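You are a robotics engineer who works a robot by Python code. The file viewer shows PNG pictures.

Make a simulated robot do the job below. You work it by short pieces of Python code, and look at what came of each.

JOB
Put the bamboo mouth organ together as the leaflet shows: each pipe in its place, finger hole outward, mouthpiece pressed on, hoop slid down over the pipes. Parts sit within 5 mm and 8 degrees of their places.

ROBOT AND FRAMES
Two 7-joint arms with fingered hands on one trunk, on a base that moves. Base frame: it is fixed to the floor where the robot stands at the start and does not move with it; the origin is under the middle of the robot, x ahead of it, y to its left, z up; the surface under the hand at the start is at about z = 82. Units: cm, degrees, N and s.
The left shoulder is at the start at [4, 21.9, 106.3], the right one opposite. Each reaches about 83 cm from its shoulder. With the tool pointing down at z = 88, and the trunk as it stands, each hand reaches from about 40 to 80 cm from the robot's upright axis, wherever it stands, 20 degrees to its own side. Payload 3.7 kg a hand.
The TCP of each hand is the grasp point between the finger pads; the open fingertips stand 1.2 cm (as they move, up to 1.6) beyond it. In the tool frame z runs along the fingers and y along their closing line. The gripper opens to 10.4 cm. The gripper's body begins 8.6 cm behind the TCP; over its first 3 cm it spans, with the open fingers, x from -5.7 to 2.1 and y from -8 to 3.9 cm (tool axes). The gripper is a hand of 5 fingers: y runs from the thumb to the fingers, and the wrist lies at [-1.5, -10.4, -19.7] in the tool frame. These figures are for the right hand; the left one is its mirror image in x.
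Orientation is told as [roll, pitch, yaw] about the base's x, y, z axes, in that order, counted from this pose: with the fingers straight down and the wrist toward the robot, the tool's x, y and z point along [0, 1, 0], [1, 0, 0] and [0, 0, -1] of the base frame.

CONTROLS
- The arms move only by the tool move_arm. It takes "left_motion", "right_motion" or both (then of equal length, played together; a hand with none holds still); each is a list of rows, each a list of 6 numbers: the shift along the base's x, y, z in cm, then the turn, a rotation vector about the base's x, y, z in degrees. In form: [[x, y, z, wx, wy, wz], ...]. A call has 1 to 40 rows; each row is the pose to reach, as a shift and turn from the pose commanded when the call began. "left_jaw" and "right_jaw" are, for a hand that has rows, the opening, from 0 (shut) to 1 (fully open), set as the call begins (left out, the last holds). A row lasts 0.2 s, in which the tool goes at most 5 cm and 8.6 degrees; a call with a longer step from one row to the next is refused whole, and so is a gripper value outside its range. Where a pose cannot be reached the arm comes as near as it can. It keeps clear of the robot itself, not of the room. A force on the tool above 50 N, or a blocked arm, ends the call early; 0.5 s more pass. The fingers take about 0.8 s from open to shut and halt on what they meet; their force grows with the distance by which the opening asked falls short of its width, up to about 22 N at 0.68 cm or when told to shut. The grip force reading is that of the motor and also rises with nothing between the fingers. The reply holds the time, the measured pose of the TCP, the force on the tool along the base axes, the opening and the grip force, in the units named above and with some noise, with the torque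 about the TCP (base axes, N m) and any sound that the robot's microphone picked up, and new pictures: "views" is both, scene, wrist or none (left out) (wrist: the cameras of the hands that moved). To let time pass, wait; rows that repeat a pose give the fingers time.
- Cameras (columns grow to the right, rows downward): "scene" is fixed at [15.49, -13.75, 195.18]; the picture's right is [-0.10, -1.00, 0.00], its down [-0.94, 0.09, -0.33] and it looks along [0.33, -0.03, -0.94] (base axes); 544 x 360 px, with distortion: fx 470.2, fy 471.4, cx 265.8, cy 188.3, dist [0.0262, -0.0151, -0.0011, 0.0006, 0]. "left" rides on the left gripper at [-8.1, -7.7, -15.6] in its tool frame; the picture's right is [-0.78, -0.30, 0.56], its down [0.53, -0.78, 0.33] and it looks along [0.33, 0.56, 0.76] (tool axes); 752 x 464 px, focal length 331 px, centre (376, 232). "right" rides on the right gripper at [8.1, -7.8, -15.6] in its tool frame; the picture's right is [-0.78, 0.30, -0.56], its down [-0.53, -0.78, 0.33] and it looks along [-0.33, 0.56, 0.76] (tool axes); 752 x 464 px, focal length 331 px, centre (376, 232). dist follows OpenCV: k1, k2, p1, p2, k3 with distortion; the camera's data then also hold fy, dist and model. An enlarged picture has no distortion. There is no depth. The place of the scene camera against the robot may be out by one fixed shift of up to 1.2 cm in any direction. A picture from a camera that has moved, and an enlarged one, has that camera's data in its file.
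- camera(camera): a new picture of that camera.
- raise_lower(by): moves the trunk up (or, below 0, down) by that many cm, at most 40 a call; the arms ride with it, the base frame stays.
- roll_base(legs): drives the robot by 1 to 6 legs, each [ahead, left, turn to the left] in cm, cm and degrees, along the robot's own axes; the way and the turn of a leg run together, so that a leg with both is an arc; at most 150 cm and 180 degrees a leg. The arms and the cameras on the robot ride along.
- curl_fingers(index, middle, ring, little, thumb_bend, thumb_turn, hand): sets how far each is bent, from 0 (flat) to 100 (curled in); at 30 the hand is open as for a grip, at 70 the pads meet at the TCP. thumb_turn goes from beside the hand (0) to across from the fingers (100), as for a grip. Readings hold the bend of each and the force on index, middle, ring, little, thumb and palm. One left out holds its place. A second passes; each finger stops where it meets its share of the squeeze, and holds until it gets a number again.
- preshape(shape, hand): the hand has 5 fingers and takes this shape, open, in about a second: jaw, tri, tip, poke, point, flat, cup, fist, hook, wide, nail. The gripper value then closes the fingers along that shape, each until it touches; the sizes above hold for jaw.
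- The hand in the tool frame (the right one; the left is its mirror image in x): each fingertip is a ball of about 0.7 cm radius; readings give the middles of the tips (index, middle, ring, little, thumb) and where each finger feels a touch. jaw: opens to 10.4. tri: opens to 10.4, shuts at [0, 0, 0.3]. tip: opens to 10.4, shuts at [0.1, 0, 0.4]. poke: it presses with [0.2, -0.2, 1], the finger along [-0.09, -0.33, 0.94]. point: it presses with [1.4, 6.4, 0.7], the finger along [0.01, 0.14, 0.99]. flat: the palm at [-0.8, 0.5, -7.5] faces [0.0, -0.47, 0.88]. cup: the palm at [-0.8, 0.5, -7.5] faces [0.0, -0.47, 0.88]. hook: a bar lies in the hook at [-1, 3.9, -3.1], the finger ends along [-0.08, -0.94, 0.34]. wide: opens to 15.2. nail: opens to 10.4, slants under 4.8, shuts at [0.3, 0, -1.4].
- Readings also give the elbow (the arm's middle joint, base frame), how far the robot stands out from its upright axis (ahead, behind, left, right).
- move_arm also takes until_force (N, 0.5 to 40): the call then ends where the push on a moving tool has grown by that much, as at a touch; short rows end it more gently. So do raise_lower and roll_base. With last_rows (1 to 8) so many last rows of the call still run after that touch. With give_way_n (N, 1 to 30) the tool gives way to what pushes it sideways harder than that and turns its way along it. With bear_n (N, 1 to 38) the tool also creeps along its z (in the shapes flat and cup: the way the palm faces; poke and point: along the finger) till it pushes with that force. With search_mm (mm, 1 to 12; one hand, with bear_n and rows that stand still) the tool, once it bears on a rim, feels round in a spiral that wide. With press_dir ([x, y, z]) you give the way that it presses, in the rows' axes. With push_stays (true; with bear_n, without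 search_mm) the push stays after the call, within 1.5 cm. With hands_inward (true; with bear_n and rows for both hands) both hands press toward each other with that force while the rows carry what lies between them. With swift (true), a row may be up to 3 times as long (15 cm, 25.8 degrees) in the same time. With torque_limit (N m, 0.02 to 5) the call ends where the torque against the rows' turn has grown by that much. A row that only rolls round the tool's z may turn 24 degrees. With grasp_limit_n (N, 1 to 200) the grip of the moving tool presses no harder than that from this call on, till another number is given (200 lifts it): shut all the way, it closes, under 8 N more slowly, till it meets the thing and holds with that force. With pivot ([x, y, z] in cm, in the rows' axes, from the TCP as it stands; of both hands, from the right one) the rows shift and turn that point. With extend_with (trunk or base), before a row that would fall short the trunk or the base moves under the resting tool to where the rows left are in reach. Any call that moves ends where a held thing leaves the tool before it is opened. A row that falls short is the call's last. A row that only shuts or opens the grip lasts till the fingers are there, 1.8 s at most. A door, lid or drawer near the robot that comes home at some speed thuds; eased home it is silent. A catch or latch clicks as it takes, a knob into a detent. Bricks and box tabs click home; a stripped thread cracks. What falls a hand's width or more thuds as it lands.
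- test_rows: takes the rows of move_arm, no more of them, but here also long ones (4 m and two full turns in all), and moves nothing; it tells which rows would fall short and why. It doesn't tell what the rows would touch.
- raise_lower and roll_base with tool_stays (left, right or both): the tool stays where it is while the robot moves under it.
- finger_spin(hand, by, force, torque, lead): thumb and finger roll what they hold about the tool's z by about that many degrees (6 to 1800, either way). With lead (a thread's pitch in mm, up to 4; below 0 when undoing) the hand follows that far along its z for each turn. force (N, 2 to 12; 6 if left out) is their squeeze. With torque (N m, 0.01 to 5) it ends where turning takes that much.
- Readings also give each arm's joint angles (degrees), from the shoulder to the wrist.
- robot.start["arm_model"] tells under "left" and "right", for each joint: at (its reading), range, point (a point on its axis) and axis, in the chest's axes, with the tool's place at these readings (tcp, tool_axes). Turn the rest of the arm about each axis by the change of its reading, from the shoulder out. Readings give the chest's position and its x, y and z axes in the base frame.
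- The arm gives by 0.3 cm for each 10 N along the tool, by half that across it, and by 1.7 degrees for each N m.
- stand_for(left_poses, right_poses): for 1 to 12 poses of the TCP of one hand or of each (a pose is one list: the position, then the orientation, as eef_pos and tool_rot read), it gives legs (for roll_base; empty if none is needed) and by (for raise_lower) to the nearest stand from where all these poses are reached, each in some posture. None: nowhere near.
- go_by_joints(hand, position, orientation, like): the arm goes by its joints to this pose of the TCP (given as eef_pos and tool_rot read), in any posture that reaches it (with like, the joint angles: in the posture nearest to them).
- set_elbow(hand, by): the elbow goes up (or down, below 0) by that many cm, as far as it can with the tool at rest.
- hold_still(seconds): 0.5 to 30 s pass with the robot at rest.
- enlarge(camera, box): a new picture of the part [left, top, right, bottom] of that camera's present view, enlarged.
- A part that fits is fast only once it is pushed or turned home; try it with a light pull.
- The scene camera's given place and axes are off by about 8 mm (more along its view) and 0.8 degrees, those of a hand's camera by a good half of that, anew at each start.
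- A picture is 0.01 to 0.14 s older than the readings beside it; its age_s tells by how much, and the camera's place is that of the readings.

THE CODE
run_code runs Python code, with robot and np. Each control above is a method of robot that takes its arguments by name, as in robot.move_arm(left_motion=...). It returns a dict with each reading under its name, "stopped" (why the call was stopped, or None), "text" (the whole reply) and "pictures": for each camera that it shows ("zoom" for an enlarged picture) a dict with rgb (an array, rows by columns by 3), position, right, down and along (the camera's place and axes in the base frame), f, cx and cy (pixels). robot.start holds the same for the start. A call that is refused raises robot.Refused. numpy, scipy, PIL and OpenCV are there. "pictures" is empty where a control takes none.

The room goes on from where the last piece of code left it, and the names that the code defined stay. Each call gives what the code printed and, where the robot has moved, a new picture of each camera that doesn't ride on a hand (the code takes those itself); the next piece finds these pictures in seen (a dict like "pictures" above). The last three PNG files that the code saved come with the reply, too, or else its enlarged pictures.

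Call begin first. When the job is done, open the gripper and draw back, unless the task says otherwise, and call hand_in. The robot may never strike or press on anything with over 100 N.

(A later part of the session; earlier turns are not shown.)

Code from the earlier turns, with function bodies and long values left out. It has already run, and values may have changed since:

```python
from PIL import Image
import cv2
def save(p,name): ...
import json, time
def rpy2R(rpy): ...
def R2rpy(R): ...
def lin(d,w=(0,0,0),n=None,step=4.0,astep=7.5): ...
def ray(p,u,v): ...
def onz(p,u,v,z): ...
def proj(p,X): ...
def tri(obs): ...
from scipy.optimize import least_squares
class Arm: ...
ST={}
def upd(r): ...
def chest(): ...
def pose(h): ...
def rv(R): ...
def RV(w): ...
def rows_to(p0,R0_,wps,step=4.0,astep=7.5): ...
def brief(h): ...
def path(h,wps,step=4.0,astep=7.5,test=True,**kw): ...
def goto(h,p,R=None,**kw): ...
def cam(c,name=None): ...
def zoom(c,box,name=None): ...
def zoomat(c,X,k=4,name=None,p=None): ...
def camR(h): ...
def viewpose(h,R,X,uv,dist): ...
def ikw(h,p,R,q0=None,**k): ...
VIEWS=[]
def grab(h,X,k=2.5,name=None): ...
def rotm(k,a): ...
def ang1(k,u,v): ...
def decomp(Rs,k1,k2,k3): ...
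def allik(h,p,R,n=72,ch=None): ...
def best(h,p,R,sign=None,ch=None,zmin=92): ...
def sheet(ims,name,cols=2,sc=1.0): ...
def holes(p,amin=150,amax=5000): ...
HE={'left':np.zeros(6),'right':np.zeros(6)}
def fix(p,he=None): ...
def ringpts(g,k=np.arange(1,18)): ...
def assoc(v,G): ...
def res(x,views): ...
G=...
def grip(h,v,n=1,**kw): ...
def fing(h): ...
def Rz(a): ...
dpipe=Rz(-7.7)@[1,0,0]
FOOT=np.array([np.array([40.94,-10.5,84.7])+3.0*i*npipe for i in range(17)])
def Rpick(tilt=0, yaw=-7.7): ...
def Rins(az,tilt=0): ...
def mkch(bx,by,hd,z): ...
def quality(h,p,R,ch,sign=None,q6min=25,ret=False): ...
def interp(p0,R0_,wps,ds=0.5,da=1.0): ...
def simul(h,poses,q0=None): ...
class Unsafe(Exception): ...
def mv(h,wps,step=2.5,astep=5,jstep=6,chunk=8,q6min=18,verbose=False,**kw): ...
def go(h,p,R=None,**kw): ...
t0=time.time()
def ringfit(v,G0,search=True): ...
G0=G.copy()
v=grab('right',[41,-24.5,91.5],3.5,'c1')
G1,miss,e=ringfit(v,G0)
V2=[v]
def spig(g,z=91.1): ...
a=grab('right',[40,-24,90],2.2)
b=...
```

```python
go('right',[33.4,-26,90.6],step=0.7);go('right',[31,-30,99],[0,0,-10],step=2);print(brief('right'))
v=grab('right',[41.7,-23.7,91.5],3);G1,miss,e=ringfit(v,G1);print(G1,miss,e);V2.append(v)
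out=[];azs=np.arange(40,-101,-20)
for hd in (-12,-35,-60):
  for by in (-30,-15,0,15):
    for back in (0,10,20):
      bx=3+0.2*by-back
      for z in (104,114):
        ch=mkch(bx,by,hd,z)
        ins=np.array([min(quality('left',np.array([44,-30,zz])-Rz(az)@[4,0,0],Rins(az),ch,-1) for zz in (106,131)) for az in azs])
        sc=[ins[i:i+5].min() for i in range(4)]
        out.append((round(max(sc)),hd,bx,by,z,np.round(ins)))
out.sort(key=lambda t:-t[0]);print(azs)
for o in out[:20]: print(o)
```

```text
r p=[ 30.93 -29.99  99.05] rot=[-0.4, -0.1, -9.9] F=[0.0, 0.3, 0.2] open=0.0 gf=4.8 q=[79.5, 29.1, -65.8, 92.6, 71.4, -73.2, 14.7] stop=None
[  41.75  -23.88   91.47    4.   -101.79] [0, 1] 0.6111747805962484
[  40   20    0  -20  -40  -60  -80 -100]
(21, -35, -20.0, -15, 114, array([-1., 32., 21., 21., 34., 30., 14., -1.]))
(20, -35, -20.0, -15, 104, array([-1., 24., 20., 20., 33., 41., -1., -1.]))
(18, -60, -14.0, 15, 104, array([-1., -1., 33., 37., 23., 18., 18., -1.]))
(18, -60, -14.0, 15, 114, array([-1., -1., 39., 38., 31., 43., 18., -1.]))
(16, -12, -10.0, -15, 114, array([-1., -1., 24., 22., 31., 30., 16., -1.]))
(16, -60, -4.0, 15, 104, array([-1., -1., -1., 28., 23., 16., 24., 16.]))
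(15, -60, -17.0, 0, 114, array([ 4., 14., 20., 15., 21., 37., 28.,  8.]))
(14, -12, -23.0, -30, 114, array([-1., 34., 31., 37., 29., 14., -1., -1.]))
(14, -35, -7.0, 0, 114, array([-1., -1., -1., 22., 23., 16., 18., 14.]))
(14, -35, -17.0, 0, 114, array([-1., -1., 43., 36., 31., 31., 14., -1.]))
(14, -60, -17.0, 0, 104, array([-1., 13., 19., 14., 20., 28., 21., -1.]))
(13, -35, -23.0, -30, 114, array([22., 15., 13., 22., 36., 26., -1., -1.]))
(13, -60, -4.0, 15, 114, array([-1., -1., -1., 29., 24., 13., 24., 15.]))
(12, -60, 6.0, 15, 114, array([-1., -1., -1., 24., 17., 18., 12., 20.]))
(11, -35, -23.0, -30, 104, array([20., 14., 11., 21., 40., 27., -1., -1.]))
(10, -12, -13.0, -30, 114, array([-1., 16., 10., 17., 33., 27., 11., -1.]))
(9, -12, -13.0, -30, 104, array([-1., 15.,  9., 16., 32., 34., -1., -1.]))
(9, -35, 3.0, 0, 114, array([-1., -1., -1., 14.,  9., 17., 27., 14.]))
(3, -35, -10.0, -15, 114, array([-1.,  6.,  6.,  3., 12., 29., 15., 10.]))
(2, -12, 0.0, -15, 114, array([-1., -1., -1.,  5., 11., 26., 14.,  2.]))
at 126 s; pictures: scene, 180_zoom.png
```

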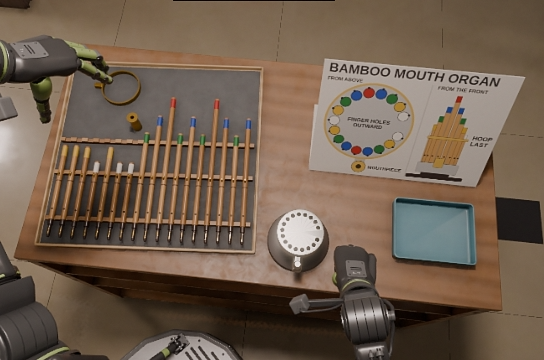

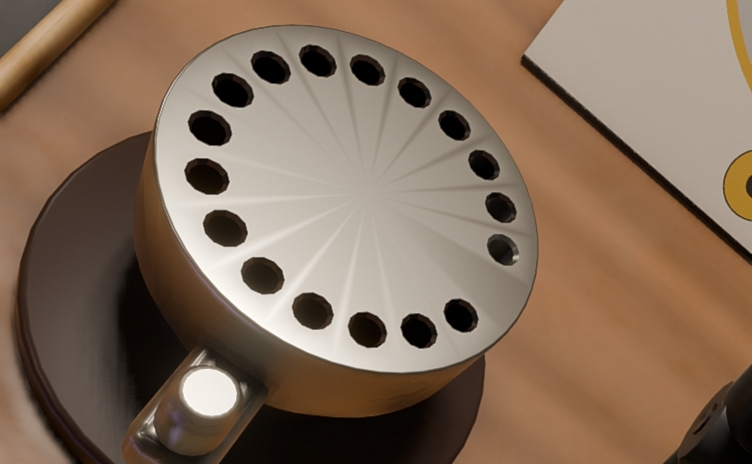

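```python
go('right',[20,-40,102],[0,0,-15])
v=grab('right',G1[:3],4);print(ringfit(v,G1));V2.append(v)
upd(robot.preshape(shape='tri',hand='left'));grip('left',0.3);grip('left',0.17);fing('left')
go('left',[52,0,112],[0,0,-85],verbose=True)
VL=[]
for rpy,uv,d in [([0,0,-90],(540,130),32),([0,0,-110],(520,120),31),([0,-20,-100],(540,140),30),([-20,0,-90],(520,100),32),([20,-10,-80],(600,180),33),([0,15,-75],(480,70),32)]:
    R=rpy2R(rpy);p=viewpose('left',R,G1[:3],uv,d);print(p)
    if p[2]<96: p[2]=96
    try: go('left',p,R)
    except Unsafe as e: print(rpy,e);continue
    v=grab('left',G1[:3],3);VL.append(v);print(brief('left'))
    try: print(ringfit(v,G1))
    except Exception as e: print(e)
sheet(VL,'sheet',3,0.5)
```

```text
(array([  41.35,  -24.1 ,   91.47,    4.  , -101.9 ]), [0, 1, 4, 5, 6, 7, 8, 9, 10, 11], 0.5969280057484301)
tri 1.89 [63.0, 63.0, 95.0, 96.0, 62.0, 100.0] [[-0.91, 1.6, 0.4], [0.88, 1.65, 0.43], [2.52, -0.66, -5.63], [3.6, -0.78, -6.19], [-0.01, -1.65, 0.3]] [0.0, 0.1, 0.0, 0.0, 0.1, 0.0]
[110.  76. -76. 112. 101. -82.  11.] pred [112.  76. -79. 111. 101. -81.  10.] [ 53.  36. 118.]
[109.  76. -76. 112. 101. -81.  10.] pred [109.  76. -76. 112. 101. -81.   9.] [ 53.  37. 118.]
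[ 55.81 -13.75 101.76]
l p=[ 55.79 -13.82 101.83] rot=[0.1, -0.1, -90.1] F=[-0.2, -1.3, 0.8] open=1.95 gf=0.1 q=[98.3, 57.2, -87.1, 91.4, 94.8, -62.6, -0.4] stop=None
(array([  42.33,  -23.64,   91.47,    4.  , -101.62]), [0], 0.5808746278462181)
[ 57.82 -18.08 100.12]
l p=[ 57.92 -18.03  99.95] rot=[0.3, 0.3, -109.9] F=[-0.4, -0.3, 0.5] open=1.95 gf=0.1 q=[92.7, 45.7, -82.0, 68.2, 107.9, -68.7, -34.6] stop=None
(array([  42.33,  -23.89,   91.47,    4.  , -101.73]), [0, 1, 2, 14, 15, 16, 17], 0.2916839218039754)
[ 56.78 -15.25  97.1 ]
l p=[ 56.78 -15.27  97.15] rot=[0.1, -20.6, -100.2] F=[-0.5, -0.5, -0.5] open=1.95 gf=0.0 q=[77.8, 64.3, -77.3, 91.7, 110.3, -38.5, -30.9] stop=None
too many indices for array: array is 1-dimensional, but 2 were indexed
[ 57.87 -11.36  94.61]
l p=[ 57.75 -11.39  95.91] rot=[-20.1, 0.1, -90.3] F=[-0.5, -0.4, -0.1] open=1.95 gf=0.0 q=[83.1, 58.5, -79.4, 76.3, 115.1, -64.1, -17.3] stop=None
(array([  42.36,  -23.58,   91.47,    4.  , -101.6 ]), [0, 1, 2, 3, 4, 5, 11, 12, 13, 14, 15, 16, 17], 0.3166311879693502)
[ 50.06 -14.04 108.66]
l p=[ 50.03 -14.01 108.72] rot=[20.2, -10.1, -79.8] F=[-0.7, -0.6, 0.1] open=1.95 gf=0.0 q=[106.0, 54.4, -86.5, 117.0, 61.7, -74.5, 36.4] stop=None
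(array([  42.2 ,  -23.9 ,   91.47,    4.  , -101.66]), [0], 0.5824145668502925)
[ 50.66  -7.52 101.17]
l p=[ 50.72  -7.5  101.22] rot=[-0.1, 14.7, -75.4] F=[0.0, 0.0, -0.6] open=1.95 gf=0.0 q=[101.5, 58.5, -88.1, 104.9, 88.8, -79.7, 26.8] stop=None
(array([  42.12,  -23.44,   91.47,    4.  , -101.58]), [0], 0.5673198864129277)
at 151 s; pictures: scene, sheet.png
```

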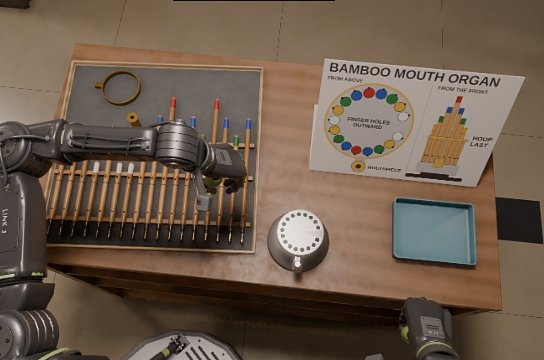

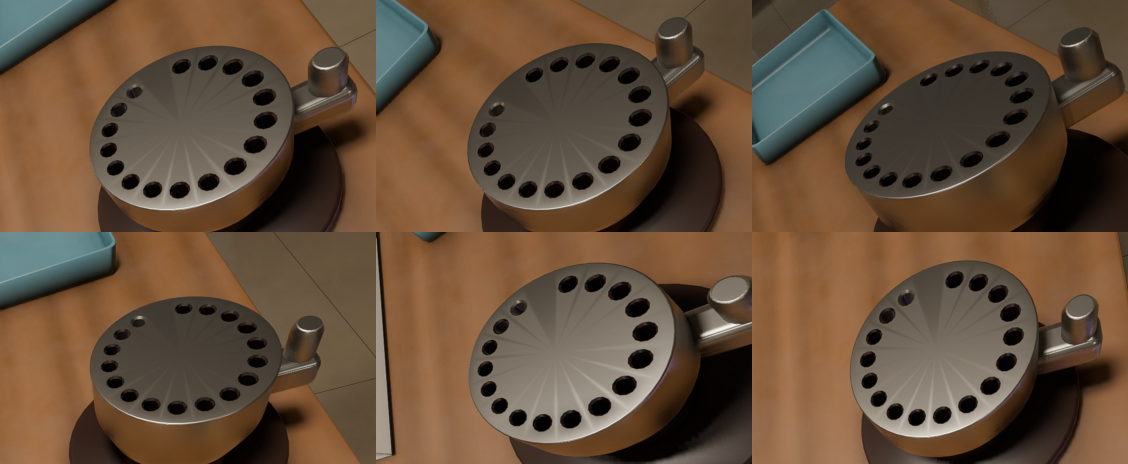

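```python
def holes(p,amin=100,amax=9000,thr=0.55,ks=81):
    g=cv2.cvtColor(np.asarray(p['rgb']).astype(np.uint8),cv2.COLOR_RGB2GRAY).astype(np.float32);g=cv2.GaussianBlur(g,(0,0),0.8)
    bg=cv2.morphologyEx(g,cv2.MORPH_CLOSE,cv2.getStructuringElement(cv2.MORPH_ELLIPSE,(ks,ks)))
    m=((g<thr*bg)&(bg>35)).astype(np.uint8)
    cs,_=cv2.findContours(m,cv2.RETR_EXTERNAL,cv2.CHAIN_APPROX_NONE);out=[]
    for c in cs:
        a=cv2.contourArea(c)
        if a<amin or a>amax or len(c)<20: continue
        x,y,w,hh=cv2.boundingRect(c)
        if x<1 or y<1 or x+w>g.shape[1]-1 or y+hh>g.shape[0]-1: continue
        e=cv2.fitEllipse(c);ea=np.pi*e[1][0]*e[1][1]/4
        if abs(a/ea-1)>0.04 or a/cv2.contourArea(cv2.convexHull(c))<0.93: continue
        out.append((e[0][0]+0.5,e[0][1]+0.5,max(e[1]),min(e[1])))
    return np.array(out).reshape(-1,4)
S0=[v for i,v in enumerate(VIEWS) if i!=3];S1=V2[1:]+VL
for v in S0: print(ringfit(v,G0)[1:],end=' ')
for v in S1: print(ringfit(v,G1)[1:],end=' ')
def calib(S,g0s):
    allv=[(j,v) for j,s in enumerate(S) for v in s];n=len(S)
    def f(x):
        out=[x[2:14]/np.array([.45,.45,.45,.5,.5,.5]*2)]
        for i,(j,v) in enumerate(allv):
            he=x[2:8] if v['h']=='right' else x[8:14];d=x[14+3*n+6*i:20+3*n+6*i];g=x[14+3*j:17+3*j]
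            out.append((proj(fix(v,he+d),ringpts([g[0],g[1],x[0],x[1],g[2]],v['k']))-v['uv']).ravel()/1.2)
            out.append(d/np.array([.07,.07,.07,.15,.15,.15]))
        return np.concatenate(out)
    x0=np.r_[91.47,4,HE['right'],HE['left'],np.concatenate([g[[0,1,4]] for g in g0s]),np.zeros(6*len(allv))]
    s=least_squares(f,x0,loss='soft_l1',f_scale=2);sd=np.sqrt(np.diag(np.linalg.inv(s.jac.T@s.jac)))
    return s.x,sd,s
x,sd,s=calib([S0,S1],[G0,G1]);print();print(x[:20]);print(sd[:20]);print(x[20:].reshape(-1,6))
```

```text
([0, 5, 6, 7, 8, 9, 10], 0.5991572390126082) ([0, 1, 4, 5, 6, 7, 8, 9, 10, 11], 0.6583569346501214) ([0, 1, 8, 9, 10, 11, 12, 13], 1.097616581050694) ([0, 1, 8, 9, 10, 11, 12], 0.7269504520588441) ([0, 7, 8, 9, 10, 11, 12], 0.5847186340557372) ([0, 8, 9], 1.043417909658509) ([0, 1], 0.6037273273033946) ([0, 1, 4, 5, 6, 7, 8, 9, 10, 11], 0.5987828564105907) ([0], 0.5847165863100016) ([0, 1, 15, 16, 17], 0.262020089152326) Traceback (most recent call last):
  File "code31", line 18, in <module>
    for v in S1: print(ringfit(v,G1)[1:],end=' ')
                       ~~~~~~~^^^^^^
  File "code27", line 4, in ringfit
    P=np.array([onz(q,u,w,G0[2]) for u,w,_,_ in hs])[:,:2]
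      ~~~~~~~~~~~~~~~~~~~~~~~~~~~~~~~~~~~~~~~~~~~~~~^^^^^^
IndexError: too many indices for array: array is 1-dimensional, but 2 were indexed
at 151 s; pictures: none, as the robot has not moved
```

```python
S1=V2[1:]+[v for i,v in enumerate(VL) if i!=2]
for v in S1: print(ringfit(v,G1)[1:],end=' ')
def calib(S,g0s):
    allv=[(j,v) for j,s in enumerate(S) for v in s];n=len(S)
    def f(x):
        out=[x[2:14]/np.array([.45,.45,.45,.5,.5,.5]*2)]
        for i,(j,v) in enumerate(allv):
            he=x[2:8] if v['h']=='right' else x[8:14];d=x[14+3*n+6*i:20+3*n+6*i];g=x[14+3*j:17+3*j]
            out.append((proj(fix(v,he+d),ringpts([g[0],g[1],x[0],x[1],g[2]],v['k']))-v['uv']).ravel()/1.2)
            out.append(d/np.array([.07,.07,.07,.15,.15,.15]))
        return np.concatenate(out)
    x0=np.r_[91.47,4,HE['right'],HE['left'],np.concatenate([g[[0,1,4]] for g in g0s]),np.zeros(6*len(allv))]
    s=least_squares(f,x0,loss='soft_l1',f_scale=2,max_nfev=30);sd=np.sqrt(np.diag(np.linalg.inv(s.jac.T@s.jac)))
    return s.x,sd,s
x,sd,s=calib([S0,S1],[G0,G1]);print();print(x[:20]);print(sd[:20]);print(x[20:].reshape(-1,6))
```

```text
([0, 1], 0.6037273273033946) ([0, 1, 4, 5, 6, 7, 8, 9, 10, 11], 0.5987828564105907) ([0], 0.5847165863100016) ([0, 1, 15, 16, 17], 0.262020089152326) ([0, 2, 3, 4, 5, 11, 12, 13, 14, 15, 16, 17], 0.9828956129535944) ([0], 0.5692078599018875) ([0], 0.5658800175741538) 
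[  91.55    4.08    0.38    0.61    0.52   -0.41    0.03   -0.39   -0.13   -0.17   -0.61    0.35    0.      0.34   45.42  -31.87 -100.54   41.86  -23.96
 -102.09]
[0.11 0.02 0.13 0.12 0.17 0.16 0.14 0.17 0.17 0.15 0.19 0.2  0.18 0.2  0.1  0.1  0.23 0.11 0.11 0.23]
[[-0.03 -0.01 -0.03  0.05 -0.06 -0.  ]
 [-0.01 -0.02  0.02  0.04 -0.03 -0.03]
 [ 0.01 -0.03  0.01  0.02  0.04  0.03]
 [-0.02  0.01 -0.02 -0.04 -0.06 -0.02]
 [ 0.03  0.02 -0.01 -0.02  0.05  0.01]
 [ 0.01  0.05  0.02 -0.08  0.01 -0.02]
 [ 0.02  0.01  0.01 -0.01  0.04 -0.02]
 [-0.   -0.02  0.02 -0.01  0.01  0.02]
 [-0.   -0.04 -0.01  0.07 -0.   -0.04]
 [ 0.04 -0.    0.04 -0.06  0.04 -0.03]
 [ 0.02  0.01 -0.01  0.07  0.07  0.07]
 [-0.03  0.03 -0.04 -0.06 -0.04  0.01]
 [-0.03  0.    0.01  0.01 -0.07  0.03]]
at 151 s; pictures: none, as the robot has not moved
```

```python
HE['right']=x[2:8].copy();HE['left']=x[8:14].copy()
G0=np.array([x[14],x[15],x[0],x[1],x[16]]);G1=np.array([x[17],x[18],x[0],x[1],x[19]]);GHOME=G0.copy()
PV=[]
go('left',[66,14,100],[0,0,-98]);print(brief('left'))
upd(robot.hold_still(seconds=0.5));p=cam('left','left');p['h']='left';PV.append(p)
a=grab('left',FOOT[3]+5*dpipe,2.5,'pa');b=grab('left',FOOT[3]+24*dpipe,2.5,'pb');PV+=[a,b]
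```

```text
l p=[ 66.26  14.04 100.04] rot=[0.2, -0.3, -98.4] F=[0.0, -0.1, -0.1] open=1.95 gf=0.1 q=[92.5, 94.8, -81.3, 89.9, 117.4, -75.9, -49.1] stop=None
at 156 s; pictures: scene, left.png, pa.png, pb.png
```

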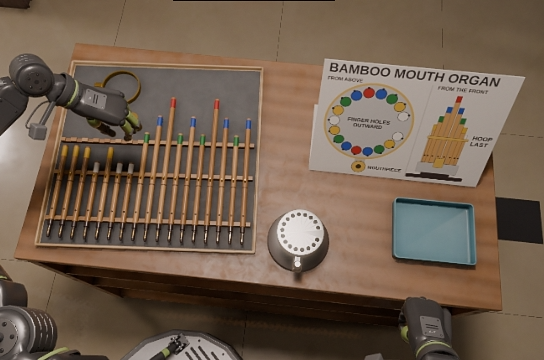

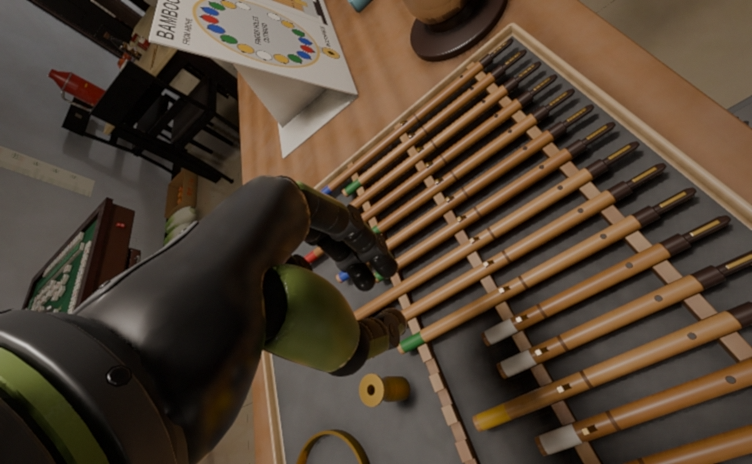

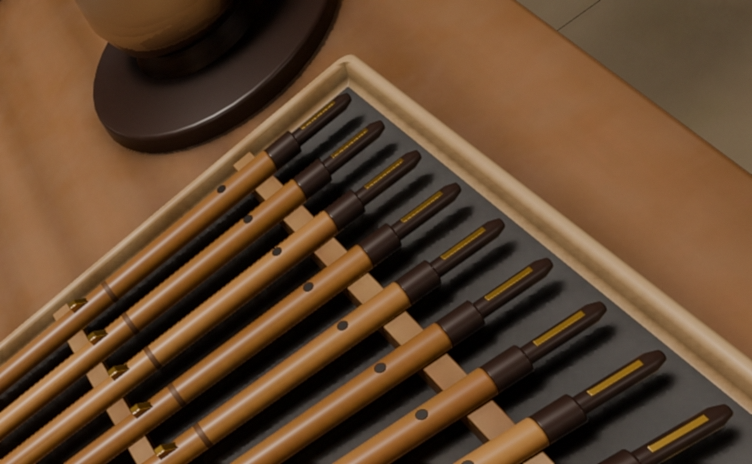

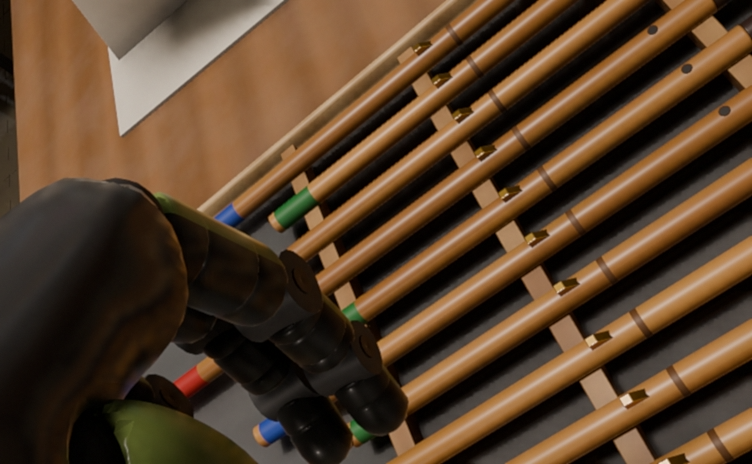

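```python
def ortho(p,z,org,ex,ey,rx,ry,s=20):
    q=fix(p) if 'h' in p else p
    U,V=np.meshgrid(np.arange(rx[0],rx[1],1/s)+0.5/s,np.arange(ry[0],ry[1],1/s)+0.5/s)
    X=np.array([org[0],org[1],z])+U[...,None]*ex+V[...,None]*ey
    uv=proj(q,X).astype(np.float32)-0.5
    return cv2.remap(np.asarray(p['rgb']).astype(np.uint8),uv[...,0],uv[...,1],cv2.INTER_LINEAR)
go('left',[66,-4,100],[0,0,-98]);print(brief('left'))
c=grab('left',FOOT[3]+5*dpipe,2.0,'pc');PV+=[c,c['full']]
go('left',[78,-2,104],[0,-10,-98]);print(brief('left'))
d=grab('left',FOOT[3]+24*dpipe,1.6,'pd');PV+=[d,d['full']]
save(d['full'],'left.png')
```

```text
l p=[ 65.87  -4.01 100.04] rot=[-0.4, 0.1, -97.8] F=[0.0, -0.2, 0.8] open=1.95 gf=0.1 q=[92.0, 68.3, -83.5, 78.5, 109.8, -67.5, -35.4] stop=None
l p=[ 77.95  -2.01 103.94] rot=[0.2, -10.0, -98.2] F=[-0.5, 0.8, -0.8] open=1.95 gf=0.1 q=[93.7, 53.4, -74.5, 27.9, 118.3, -82.6, -68.6] stop=None
at 161 s; pictures: scene, pc.png, pd.png, left.png
```

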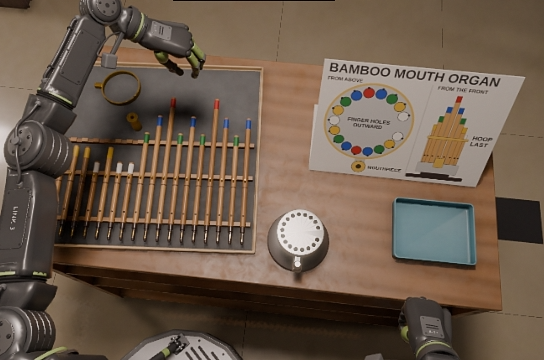

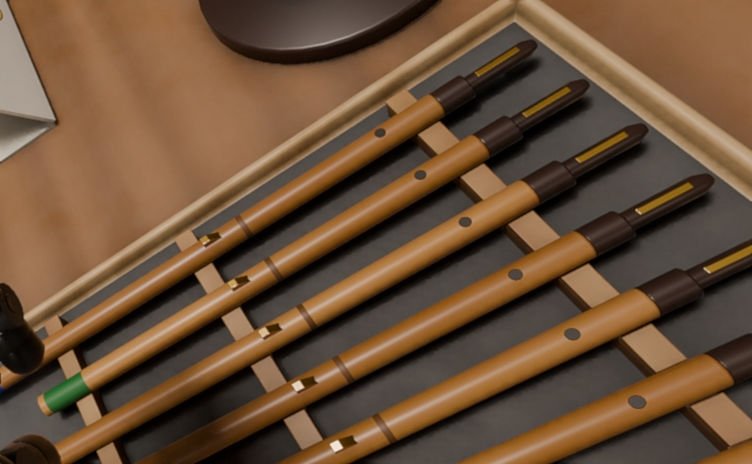

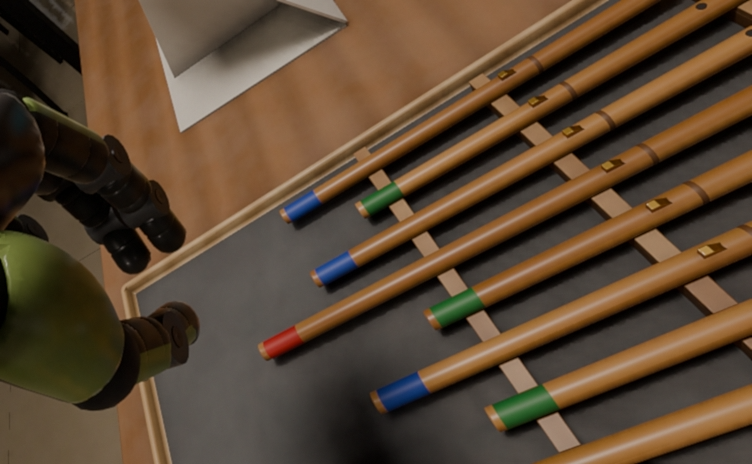

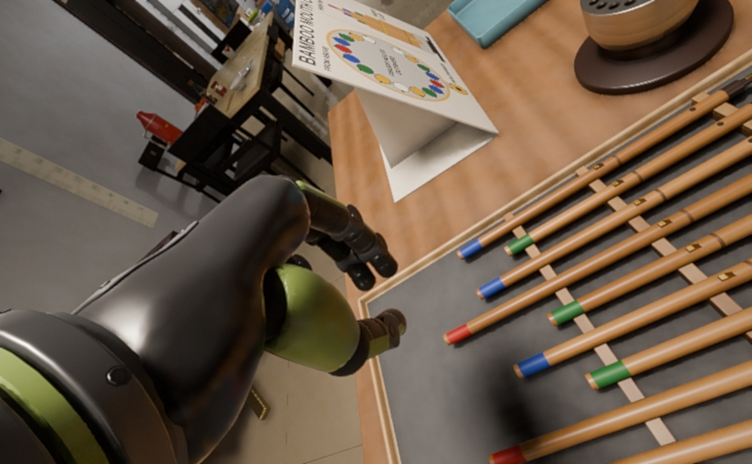

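```python
fa,fc,fd,fb=fix(a),fix(c),fix(d),fix(b)
A=[(221,189),(248,218),(276,251),(308,287),(343,325),(380,368)];Cc=[(380,132),(420,175),(465,222),(515,274),(572,334),(637,402)]
FH=[]
for u,w in zip(A,Cc):
    X,e=tri([(fa,*u),(fc,*w)]);FH.append(X);print(X,e)
for u,w in zip([(349,96),(382,125),(419,154),(458,187)],[(535,44),(586,84),(645,127),(711,179)]): print('tip',tri([(fa,*u),(fc,*w)]))
print('top G1',tri([(fb,272,222),(fc,43,405),(fd,361,209)]))
print('top B5',tri([(fb,259,436),(fd,377,402)]))
print('tray corner',tri([(fa,348,88),(fc,517,22)]))
go('left',[72,22,104],[0,-10,-98]);print(brief('left'))
e_=grab('left',FOOT[12]+14*dpipe,1.3,'pe');PV+=[e_,e_['full']]
```

```text
[ 48.71 -11.62  84.68] [array([ 0.1, -0.2]), array([-0.2,  0.2])]
[49.15 -8.65 84.77] [array([-0.4,  0.5]), array([ 0.5, -0.5])]
[49.59 -5.73 84.82] [array([-0.1,  0.1]), array([ 0.1, -0.1])]
[49.96 -2.91 84.69] [array([ 0.1, -0.1]), array([-0.1,  0.1])]
[50.37  0.01 84.72] [array([-0.3,  0.3]), array([ 0.4, -0.3])]
[50.8   2.91 84.73] [array([ 0.1, -0.1]), array([-0.1,  0.1])]
tip (array([ 41.82, -10.46,  84.24]), [array([-0.1,  0.2]), array([ 0.2, -0.2])])
tip (array([42.22, -7.62, 84.14]), [array([ 0.1, -0.2]), array([-0.2,  0.2])])
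tip (array([42.56, -4.77, 84.12]), [array([ 0.2, -0.4]), array([-0.4,  0.3])])
tip (array([43.06, -1.82, 84.21]), [array([ 0.1, -0.2]), array([-0.2,  0.1])])
top G1 (array([ 70.43, -11.48,  84.58]), [array([ 0.4, -0.2]), array([0.1, 0.7]), array([-0.5, -0.4])])
top B5 (array([77.06, -0.8 , 84.28]), [array([ 0., -0.]), array([-0.,  0.])])
tray corner (array([ 40.53, -12.72,  82.58]), [array([ 0.6, -1.1]), array([-0.9,  1. ])])
l p=[ 72.13  21.92 103.99] rot=[0.2, -10.0, -98.2] F=[0.1, -0.2, 0.0] open=1.95 gf=0.1 q=[83.6, 96.0, -70.6, 66.5, 129.8, -86.1, -69.7] stop=None
at 165 s; pictures: scene, pe.png
```

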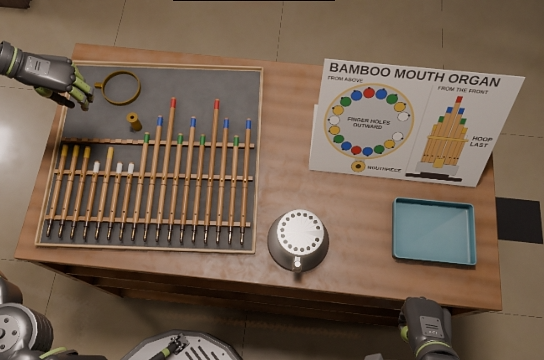

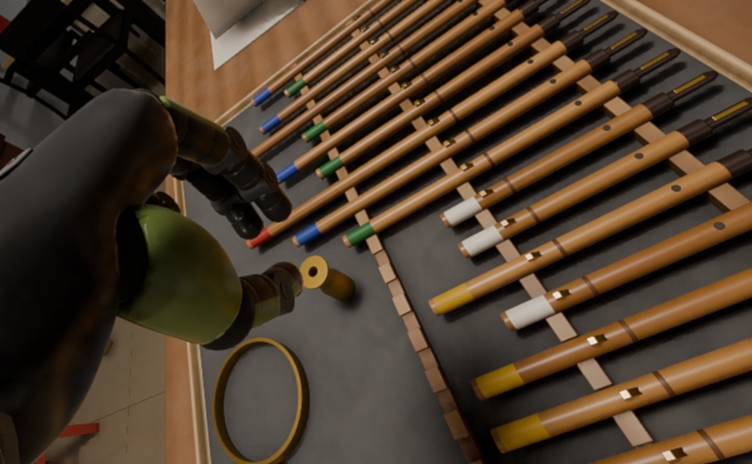

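```python
YAW=-8.1;dpipe=Rz(YAW)@[1,0,0];npipe=Rz(YAW)@[0,1,0];ORG=np.array([41.8,-10.53,84.15])
def gridimg(p,rx,ry,s=20,z=84.15,sp=2.94):
    im=ortho(p,z,ORG,dpipe,npipe,rx,ry,s).copy()
    im=np.clip(im.astype(float)*1.3,0,255).astype(np.uint8)
    for u in range(int(np.ceil(rx[0])),int(rx[1])+1):
        X=int((u-rx[0])*s);cv2.line(im,(X,0),(X,14 if u%5==0 else 6),(255,255,0),1)
        if u%5==0: cv2.putText(im,str(u),(X+2,24),0,0.4,(255,255,0),1);cv2.line(im,(X,0),(X,im.shape[0]),(0,160,160),1)
    for i in range(17):
        Y=int((i*sp-ry[0])*s);cv2.line(im,(0,Y),(im.shape[1],Y),(0,255,0),1);cv2.putText(im,str(i),(2,Y-2),0,0.4,(0,255,0),1)
    return im
Image.fromarray(gridimg(d,(10,44),(-2,22),25)).save('g1.png')
Image.fromarray(gridimg(e_['full'],(-1,44),(18,49),22)).save('g2.png')
Image.fromarray(gridimg(c,(-1,22),(-2,16),36)).save('g3.png')
```

```text
at 165 s; pictures: g1.png, g2.png, g3.png
```

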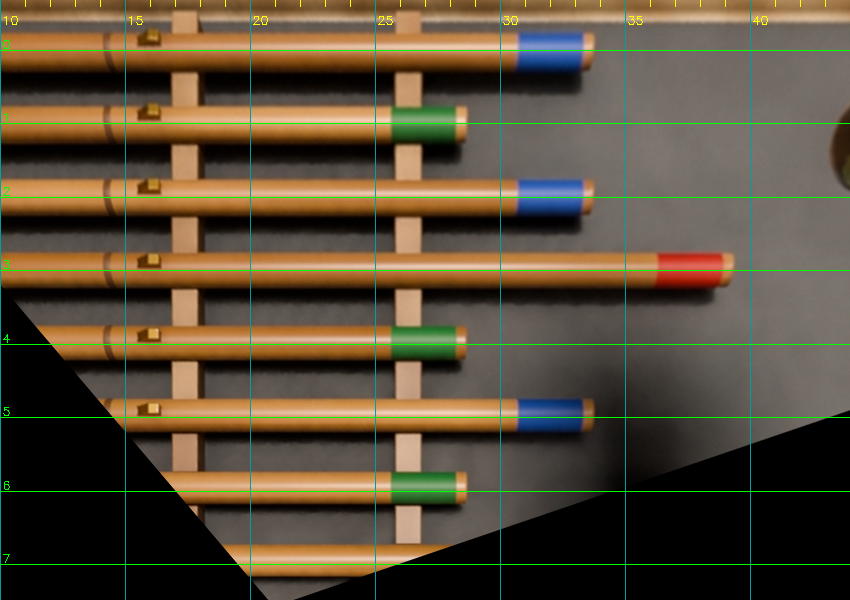

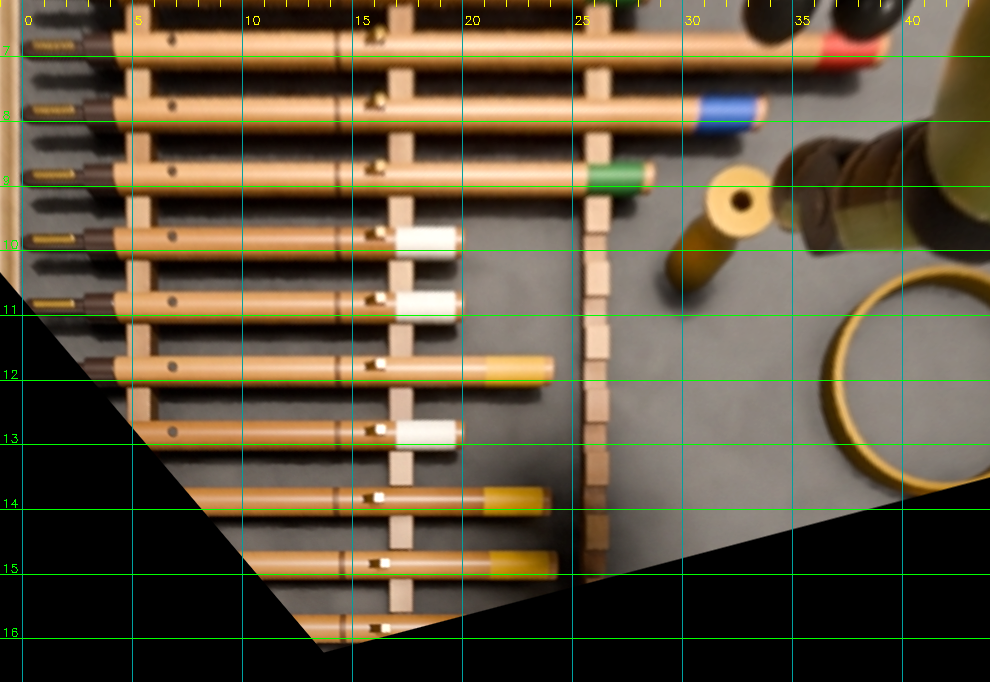

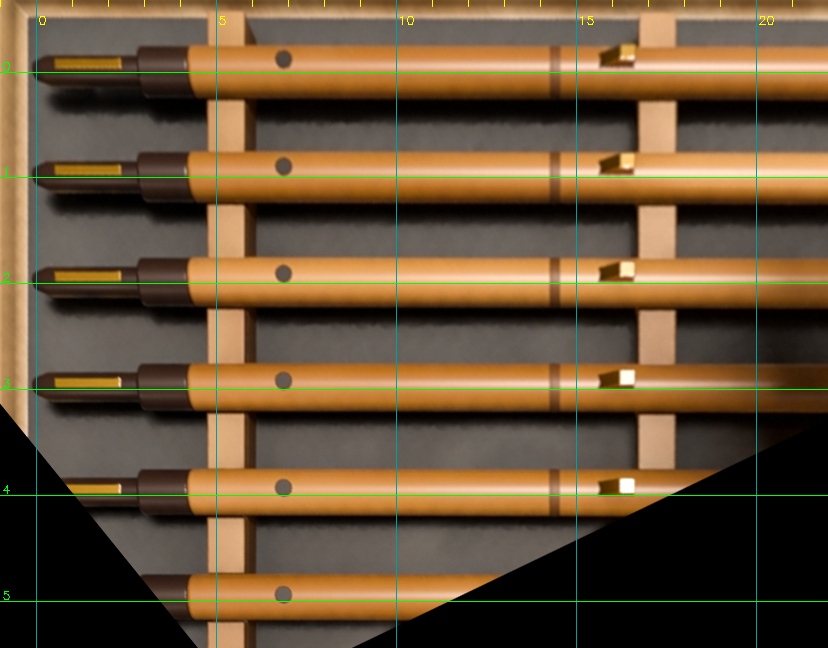

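```python
LEN=dict(R=39.25,B=33.6,G=28.55,Y=23.95,W=19.9)
FOOT=np.array([ORG+2.903*i*npipe+0.03*npipe for i in range(17)])
def base_to(x,y,hd,turn_first=False):
    bx,by,bh=ST['robot x, y, heading'];d=np.array([x-bx,y-by,0])
    if turn_first: l=Rz(-hd)@d;legs=[[0,0,hd-bh],[l[0],l[1],0]]
    else: l=Rz(-bh)@d;legs=[[l[0],l[1],0],[0,0,hd-bh]]
    legs=[[float(a) for a in g] for g in legs if max(abs(g[0]),abs(g[1]),abs(g[2]))>0.3]
    if legs:
        r=upd(robot.roll_base(legs=legs))
        if r['stopped']: raise Unsafe('base '+str(r['stopped']))
    return ST['robot x, y, heading']
go('left',[62,12,106],[0,-10,-98])
print(base_to(-12,-8,-33));print(brief('left'));print(brief('right'))
upd(robot.preshape(shape='poke',hand='right'));upd(robot.hold_still(seconds=0.5));fing('right')
cam('right','right');
```

```text
[-11.71, -7.63, -33.2]
l p=[ 44.52   9.65 105.93] rot=[-0.3, -9.9, -75.7] F=[-0.6, 0.3, 0.0] open=1.95 gf=0.0 q=[82.8, 99.7, -67.2, 98.5, 125.7, -70.7, -44.2] stop=None
r p=[ 24.87 -54.25 101.99] rot=[0.1, 0.2, 7.2] F=[-0.5, 0.1, -0.4] open=0.0 gf=4.6 q=[78.8, 45.0, -59.4, 89.5, 81.2, -75.3, 0.4] stop=None
poke 0.0 [71.0, 93.0, 95.0, 96.0, 100.0, 100.0] [[0.17, -0.02, 0.27], [-0.88, -0.28, -4.68], [-2.54, -0.74, -5.5], [-3.74, -0.9, -6.06], [0.52, -0.31, -4.12]] [0.1, 0.0, 0.0, 0.1, 0.0, 0.0]
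at 172 s; pictures: scene, right.png
```

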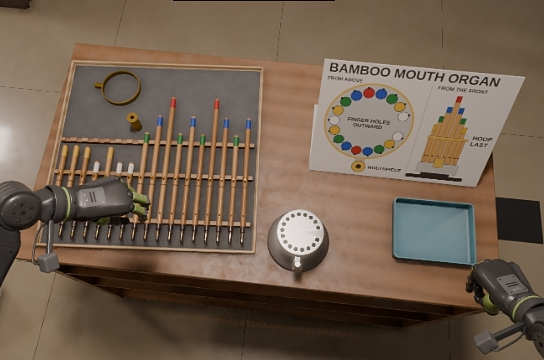

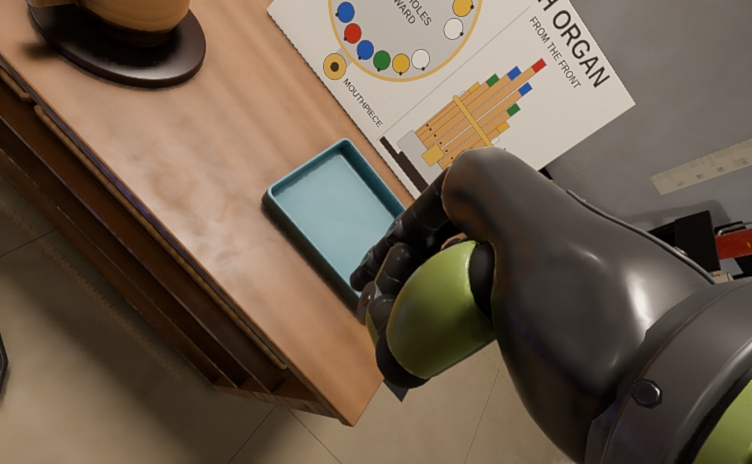

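```python
def spheres(h,shape='poke'):
    S=[]
    for x in(-4,-1.7,0.7):
        for y,z in((2.2,-7),(0,-9.5),(-2,-12),(-4.5,-14)): S.append((x,y,z,1.9))
    S+=[(-2.7,3.2,-2.6,1),(-4.3,3,-3.6,1),(0.5,-3.5,-8,2.2),(0.3,-3,-4.5,1.2),(-1.5,-7.1,-15.3,4),(-1.5,-10.4,-19.7,5),(8.1,-7.8,-15.6,2.8),(4,-8.5,-17,1.5),(0.3,1.2,-2.5,.85),(0.5,2.5,-4.5,.95)]
    S+=[(-1,3.2,-2.2,1)] if shape!='tri' else [(-1,2.6,-2.5,.85),(0.8,2.6,-2.5,.85),(0,-2.5,-2.5,1)]
    S=np.array(S,float)
    if h=='left': S[:,0]*=-1
    return S
LEAF0=np.array([60.5,-29.0,82]);LU=np.array([-0.21,-0.978,0]);LW=np.array([0.978,-0.21,0])
def clear(h,p,R,g,shape='poke',top=129,elbow=None):
    S=spheres(h,shape);X=p+S[:,:3]@R.T;r=S[:,3]
    if elbow is not None:
        W=X[np.argmax(r)];X=np.vstack([X,[W+(elbow-W)*t for t in(.25,.5,.75,1)]]);r=np.r_[r,[5]*4]
    rad=np.hypot(X[:,0]-g[0],X[:,1]-g[1]);org=np.hypot(np.maximum(rad-5.0,0),np.maximum(X[:,2]-top,0))-r
    edge=X[:,0]-(34.6+0.207*X[:,1]);zt=np.where(X[:,1]>-14,85.3,np.where(X[:,1]<-48,84.5,82))
    tab=np.hypot(np.maximum(-edge,0),np.maximum(X[:,2]-zt,0))-r
    u=(X-LEAF0)@LU;w=(X-LEAF0)@LW;zz=X[:,2]-82
    du=np.maximum(np.maximum(-u-1,u-44),0);dn=np.maximum(np.maximum(-w*0.9+zz*0.43,zz-29),0);lf=np.hypot(du,dn)-r
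    return np.array([org.min(),tab.min(),lf.min()])
FD={'right':np.array([-0.09,-0.33,0.94]),'left':np.array([0.09,-0.33,0.94])}
def Rpoke(h,az,beta,gam):
    """finger points along azimuth az, beta below level; gam=0: tool y up"""
    f=FD[h]/np.linalg.norm(FD[h]);y=np.array([0,1,0])-f*f[1];y/=np.linalg.norm(y);T=np.c_[np.cross(y,f),y,f]
    F=np.array([np.cos(np.radians(beta)),0,-np.sin(np.radians(beta))]);Y=np.array([np.sin(np.radians(beta)),0,np.cos(np.radians(beta))])
    Y=RV(F*gam)@Y
    return Rz(az)@np.c_[np.cross(Y,F),Y,F]@T.T
TIP={'right':np.array([0.17,0,0.27]),'left':np.array([-0.17,0,0.27])}
def u2(a): return np.array([np.cos(np.radians(a)),np.sin(np.radians(a)),0])
gw=np.array([44,-29.5,91.55,4.08,0]);ch=chest()
for h,mids in(('left',(75,90)),('right',(255,270))):
    out=[]
    for mid in mids:
      for beta in(30,42):
        for dl in(-20,0,20):
          for gam in(-120,-90,-60,60,90,120):
            qs=[];cl=[]
            for da in(-25,25):
                R=Rpoke(h,mid+180+dl+da*0.6,beta,gam);p=np.r_[gw[:2],89.3]+5.6*u2(mid+da)-R@TIP[h]
                m,q,E=quality(h,p,R,ch,-1,ret=True);qs.append(m);cl.append(clear(h,p,R,gw,elbow=E if m>0 else None))
            cl=np.min(cl,0)
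            if cl[0]>0.5 and cl[1]>2 and cl[2]>2: out.append((round(min(qs)),mid,beta,dl,gam,cl,np.round(q) if q is not None else None))
    out.sort(key=lambda t:-t[0]);print(h)
    for o in out[:10]: print(o)
```

```text
left
(30, 75, 42, -20, -90, array([1.78, 3.15, 9.91]), array([  8.,  20.,  -8., 114.,  23., -45.,  58.]))
(30, 75, 42, 20, -90, array([ 1.64,  5.17, 13.22]), array([ 22.,  23., -44., 114., -34., -85., 123.]))
(28, 75, 30, -20, -120, array([ 2.18,  4.02, 11.18]), array([ 48.,  54., -66., 116.,  18., -57., 143.]))
(28, 75, 42, -20, -120, array([ 1.87,  5.39, 11.54]), array([ 56.,  51., -71., 116.,  21., -70., 136.]))
(27, 75, 30, 20, -90, array([ 2.01,  2.74, 12.81]), array([ 18.,  24., -44., 113., -42., -77., 137.]))
(27, 90, 42, 0, -90, array([ 2.03,  4.98, 14.16]), array([ 16.,  20., -38., 117., -35., -78., 116.]))
(26, 75, 30, 0, -120, array([ 1.96,  4.06, 12.32]), array([ 22.,  25., -32., 118.,  -6., -84., 128.]))
(26, 75, 42, 0, -90, array([ 2.03,  3.8 , 11.64]), array([ 10.,  22., -23., 118., -17., -57.,  98.]))
(25, 90, 42, -20, -90, array([ 1.78,  3.79, 12.61]), array([ 50.,  52., -80., 119., -15., -66., 146.]))
(24, 90, 30, -20, -120, array([ 2.18,  4.06, 13.33]), array([ 18.,  20., -26., 120.,  -5., -81., 118.]))
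right
(-1, 255, 30, -20, -120, array([0.93, 7.96, 4.6 ]), None)
(-1, 255, 30, -20, 90, array([ 2.01,  4.24, 12.89]), array([  70.,   21.,  -97.,   71.,  -52.,  -11., -161.]))
(-1, 255, 30, -20, 120, array([ 0.82,  4.06, 13.89]), array([ 57.,  15., -64.,  77.,  35., -46., 106.]))
(-1, 255, 30, 0, 90, array([ 2.37,  4.24, 11.14]), array([ 55.,   9., -51.,  46., 120., -39., -14.]))
(-1, 255, 30, 0, 120, array([ 1.96,  4.06, 12.65]), array([ 60.,  12., -58.,  62.,  71., -43.,  58.]))
(-1, 255, 30, 20, 90, array([2.1 , 3.54, 9.51]), None)
(-1, 255, 30, 20, 120, array([ 2.18,  4.06, 11.41]), array([ 68.,  -0., -50.,  28.,  95., -59.,  11.]))
(-1, 255, 42, -20, 90, array([ 1.64,  5.55, 13.32]), array([ 65.,  21., -83.,  75.,  19., -15., 110.]))
(-1, 255, 42, 0, -120, array([0.79, 8.47, 2.6 ]), None)
(-1, 255, 42, 0, 90, array([ 2.03,  5.55, 11.64]), array([ 56.,  11., -54.,  54., 104., -35.,  -5.]))
at 172 s; pictures: none, as the robot has not moved
```

```python
out=[];h='left';hd=-12
for dist in(46,54,62):
  for tz in(104,114):
    c=gw[:2]-dist*u2(hd)[:2];ch=mkch(c[0],c[1],hd,tz);mid=90+hd
    for beta in(35,50):
        for dl in(-15,10,35):
          for gam in(-135,-90,-50,50,90):
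            qs=[];cl=[];qq=[]
            for da in(-25,25):
                R=Rpoke(h,mid+180+dl+da*0.6,beta,gam);p=np.r_[gw[:2],89.3]+5.6*u2(mid+da)-R@TIP[h]
                m,q,E=quality(h,p,R,ch,-1,ret=True);qs.append(m);qq.append(q);cl.append(clear(h,p,R,gw,elbow=E if m>0 else None))
            cl=np.min(cl,0)
            if cl[0]>0.5 and cl[1]>2 and cl[2]>2 and min(qs)>0: out.append((round(min(qs)),dist,tz,beta,dl,gam,cl,np.round(qq[0]),np.round(qq[1])))
out.sort(key=lambda t:-t[0])
for o in out[:25]: print(*o)
```

```text
44 62 114 35 -15 -135 [ 1.6   4.95 12.46] [ 63.  24. -56.  68.  65. -59.  69.] [ 62.  30. -67.  96.  36. -71. 128.]
38 62 104 35 -15 -135 [ 1.6   4.95 12.46] [ 77.  27. -64.  71.  75. -64.  75.] [ 78.  32. -72.  99.  50. -77. 131.]
38 62 104 50 -15 -90 [ 1.58  4.62 11.3 ] [ 58.  23. -36.  68.  85. -54.   9.] [ 41.  23. -31. 106.  28. -60.  66.]
36 62 104 35 -15 -90 [ 2.07  2.42 10.65] [ 56.  22. -34.  61.  99. -53.   6.] [ 35.  25. -29. 105.  33. -46.  72.]
35 62 114 50 -15 -90 [ 1.58  6.44 11.3 ] [ 53.  23. -42.  60.  96. -45.  -7.] [ 30.  23. -33.  99.  23. -45.  63.]
34 62 104 50 10 -90 [ 1.76  5.6  13.19] [ 49.  23. -35.  91.  41. -51.  56.] [ 74.  33. -82. 110.  11. -78. 130.]
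32 62 104 35 10 -90 [ 2.24  2.53 12.69] [ 41.  20. -26.  89.  48. -44.  53.] [ 39.  22. -44. 112.  -8. -67. 112.]
29 54 114 35 -15 -135 [ 1.6   4.95 12.46] [ 58.  35. -59.  93.  60. -61.  85.] [ 48.  32. -57. 115.  28. -84. 130.]
29 54 114 35 -15 -90 [ 2.07  2.99 10.65] [ 34.  24. -26.  79.  93. -49.   4.] [ 10.  21. -21. 114.  27. -39.  62.]
28 62 114 50 10 -90 [ 1.76  6.44 13.19] [ 39.  22. -35.  84.  39. -38.  49.] [ 39.  23. -54. 104. -11. -68. 110.]
27 54 114 50 -15 -90 [ 1.58  4.79 11.3 ] [ 33.  21. -22.  86.  73. -55.   7.] [ 56.  48. -80. 117.   0. -45. 122.]
26 54 104 35 -15 -135 [ 1.6   4.95 12.46] [ 75.  38. -66.  95.  71. -65.  91.] [ 80.  38. -76. 118.  50. -82. 144.]
25 54 114 35 10 -90 [ 2.24  3.54 12.69] [ 20.  21. -22. 101.  44. -37.  48.] [ 14.  22. -42. 119. -26. -58. 115.]
24 54 114 50 10 -90 [ 1.76  6.08 13.19] [ 24.  21. -25. 105.  31. -48.  50.] [ 67.  35. -96. 120.  -5. -84. 145.]
22 62 114 35 -15 -90 [ 2.07  2.99 10.65] [ 57.  24. -55.  50. 129. -43. -18.] [ 26.  23. -30.  96.  32. -32.  64.]
20 62 114 50 10 -50 [ 1.64  2.13 11.62] [ 48.  21. -39.  52. 130. -44. -58.] [ 61.  41. -91.  96. -48. -32. 152.]
18 62 114 35 10 -90 [ 2.24  3.76 12.69] [ 36.  22. -33.  80.  56. -28.  43.] [ 29.  22. -46. 103. -20. -54. 120.]
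17 54 104 50 10 -90 [ 1.76  3.22 13.19] [ 35.  21. -23. 111.  33. -64.  56.] [ 78.  36. -90. 127.  11. -90. 139.]
16 46 114 50 35 -50 [ 1.37  2.13 13.77] [ 54.  52. -92. 117. -52. -38. 147.] [ -1.  22. -46. 128. -56. -54.  96.]
15 54 114 50 35 -50 [ 1.37  2.13 13.77] [ 60.  45. -92. 100. -55. -29. 157.] [  59.   35. -100.  116.  -35.  -83.  135.]
13 46 114 35 10 -90 [ 2.24  3.05 12.69] [  6.  23. -19. 118.  36. -39.  54.] [  1.  22. -42. 131. -36. -61. 113.]
12 46 114 35 -15 -135 [ 1.6   4.95 12.46] [ 62.  46. -72. 113.  56. -56. 104.] [  25.   22.  -39.  132.   12. -100.  116.]
12 46 114 50 -15 -90 [ 1.58  3.   11.3 ] [ 19.  23. -16. 106.  66. -58.  15.] [ 60.  53. -94. 132. -11. -56. 134.]
11 46 114 50 10 -90 [ 1.76  6.44 13.19] [ 54.  52. -80. 122.   0. -41. 120.] [  72.   32. -111.  133.   -7. -100.  155.]
10 46 104 35 -15 -135 [ 1.6   4.95 12.46] [ 73.  46. -67. 115.  68. -67. 104.] [ 84.  41. -81. 134.  50. -88. 157.]
at 172 s; pictures: none, as the robot has not moved
```

```python
v=V2[1];print('wall radius',[np.linalg.norm(onz(fix(v),*uv,91.5)[:2]-G1[:2]).round(2) for uv in[(538,243),(155,140),(300,25),(380,372)]])
WORK=(-13,-16,-13)
print(base_to(*WORK));print(brief('left'));print(brief('right'))
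grip('left',1.0);upd(robot.preshape(shape='poke',hand='left'));upd(robot.hold_still(seconds=0.5));fing('left')
MID=77
def pokepose(h,g,a,rad,z=89.3):
    """a: azimuth of the left finger; the right one is opposite"""
    if h=='left': R=Rpoke(h,MID+180-12+(a-MID)*0.6,40,-125);c=a
    else: R=Rpoke(h,MID+12+(a-MID)*0.6,40,125);c=a+180
    return np.r_[g[:2],z]+rad*u2(c)-R@TIP[h],R
for h in('left','right'):
    p,R=pokepose(h,G1,102,11,97);p0,R_=pose(h)
    P=interp(p0,R_,[(p,R)],2,4);Q,E=simul(h,P);print(h,p,R2rpy(R));print(np.round(Q[::3]),E.max(),np.round(Q[-1]))
    print(np.min([clear(h,a,b,G1,top=92) for a,b in P],0))
```

```text
wall radius [np.float64(5.2), np.float64(5.25), np.float64(5.27), np.float64(5.18)]
[-13.22, -15.93, -12.8]
l p=[ 33.9   19.55 105.88] rot=[-0.3, -9.9, -55.6] F=[0.4, 0.5, 0.4] open=1.95 gf=0.0 q=[82.8, 99.7, -67.2, 98.5, 125.7, -70.7, -44.2] stop=None
r p=[ 37.33 -47.12 101.92] rot=[0.3, 0.1, 27.3] F=[-0.1, 0.4, 0.9] open=0.0 gf=0.1 q=[78.8, 45.0, -59.4, 89.5, 81.2, -75.3, 0.5] stop=None
poke 0.0 [71.0, 93.0, 95.0, 96.0, 100.0, 100.0] [[-0.33, -0.06, 0.28], [0.94, -0.36, -4.7], [2.48, -0.71, -5.52], [3.65, -0.97, -6.21], [-0.54, -0.29, -4.08]] [0.1, 0.0, 0.0, 0.0, 0.1, 0.0]
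left [ 39.44 -12.92  97.07] [-45.32  11.7   27.84]
[[ 82. 100. -68. 101. 125. -67. -39.]
 [ 80.  99. -69. 107. 120. -58. -22.]
 [ 77.  97. -69. 114. 112. -49.  -1.]
 [ 75.  94. -69. 119.  98. -44.  24.]
 [ 74.  89. -70. 124.  80. -43.  53.]
 [ 73.  82. -71. 127.  64. -48.  80.]
 [ 71.  73. -71. 129.  52. -56. 103.]
 [ 70.  64. -71. 128.  44. -66. 122.]] 0.0 [ 69.  56. -71. 126.  40. -73. 132.]
[ 9.84  9.64 29.63]
right [ 44.04 -35.01  97.07] [ 45.32  11.7  -23.84]
[[ 78.  44. -59.  89.  81. -74.   4.]
 [ 76.  43. -59.  88.  79. -71.  16.]
 [ 74.  41. -59.  88.  77. -69.  28.]
 [ 72.  39. -58.  88.  75. -66.  41.]
 [ 69.  38. -58.  89.  71. -63.  54.]
 [ 67.  36. -58.  90.  66. -61.  69.]] 0.0 [ 65.  34. -57.  90.  62. -59.  78.]
[ 9.97 12.94 16.41]
at 177 s; pictures: scene
```

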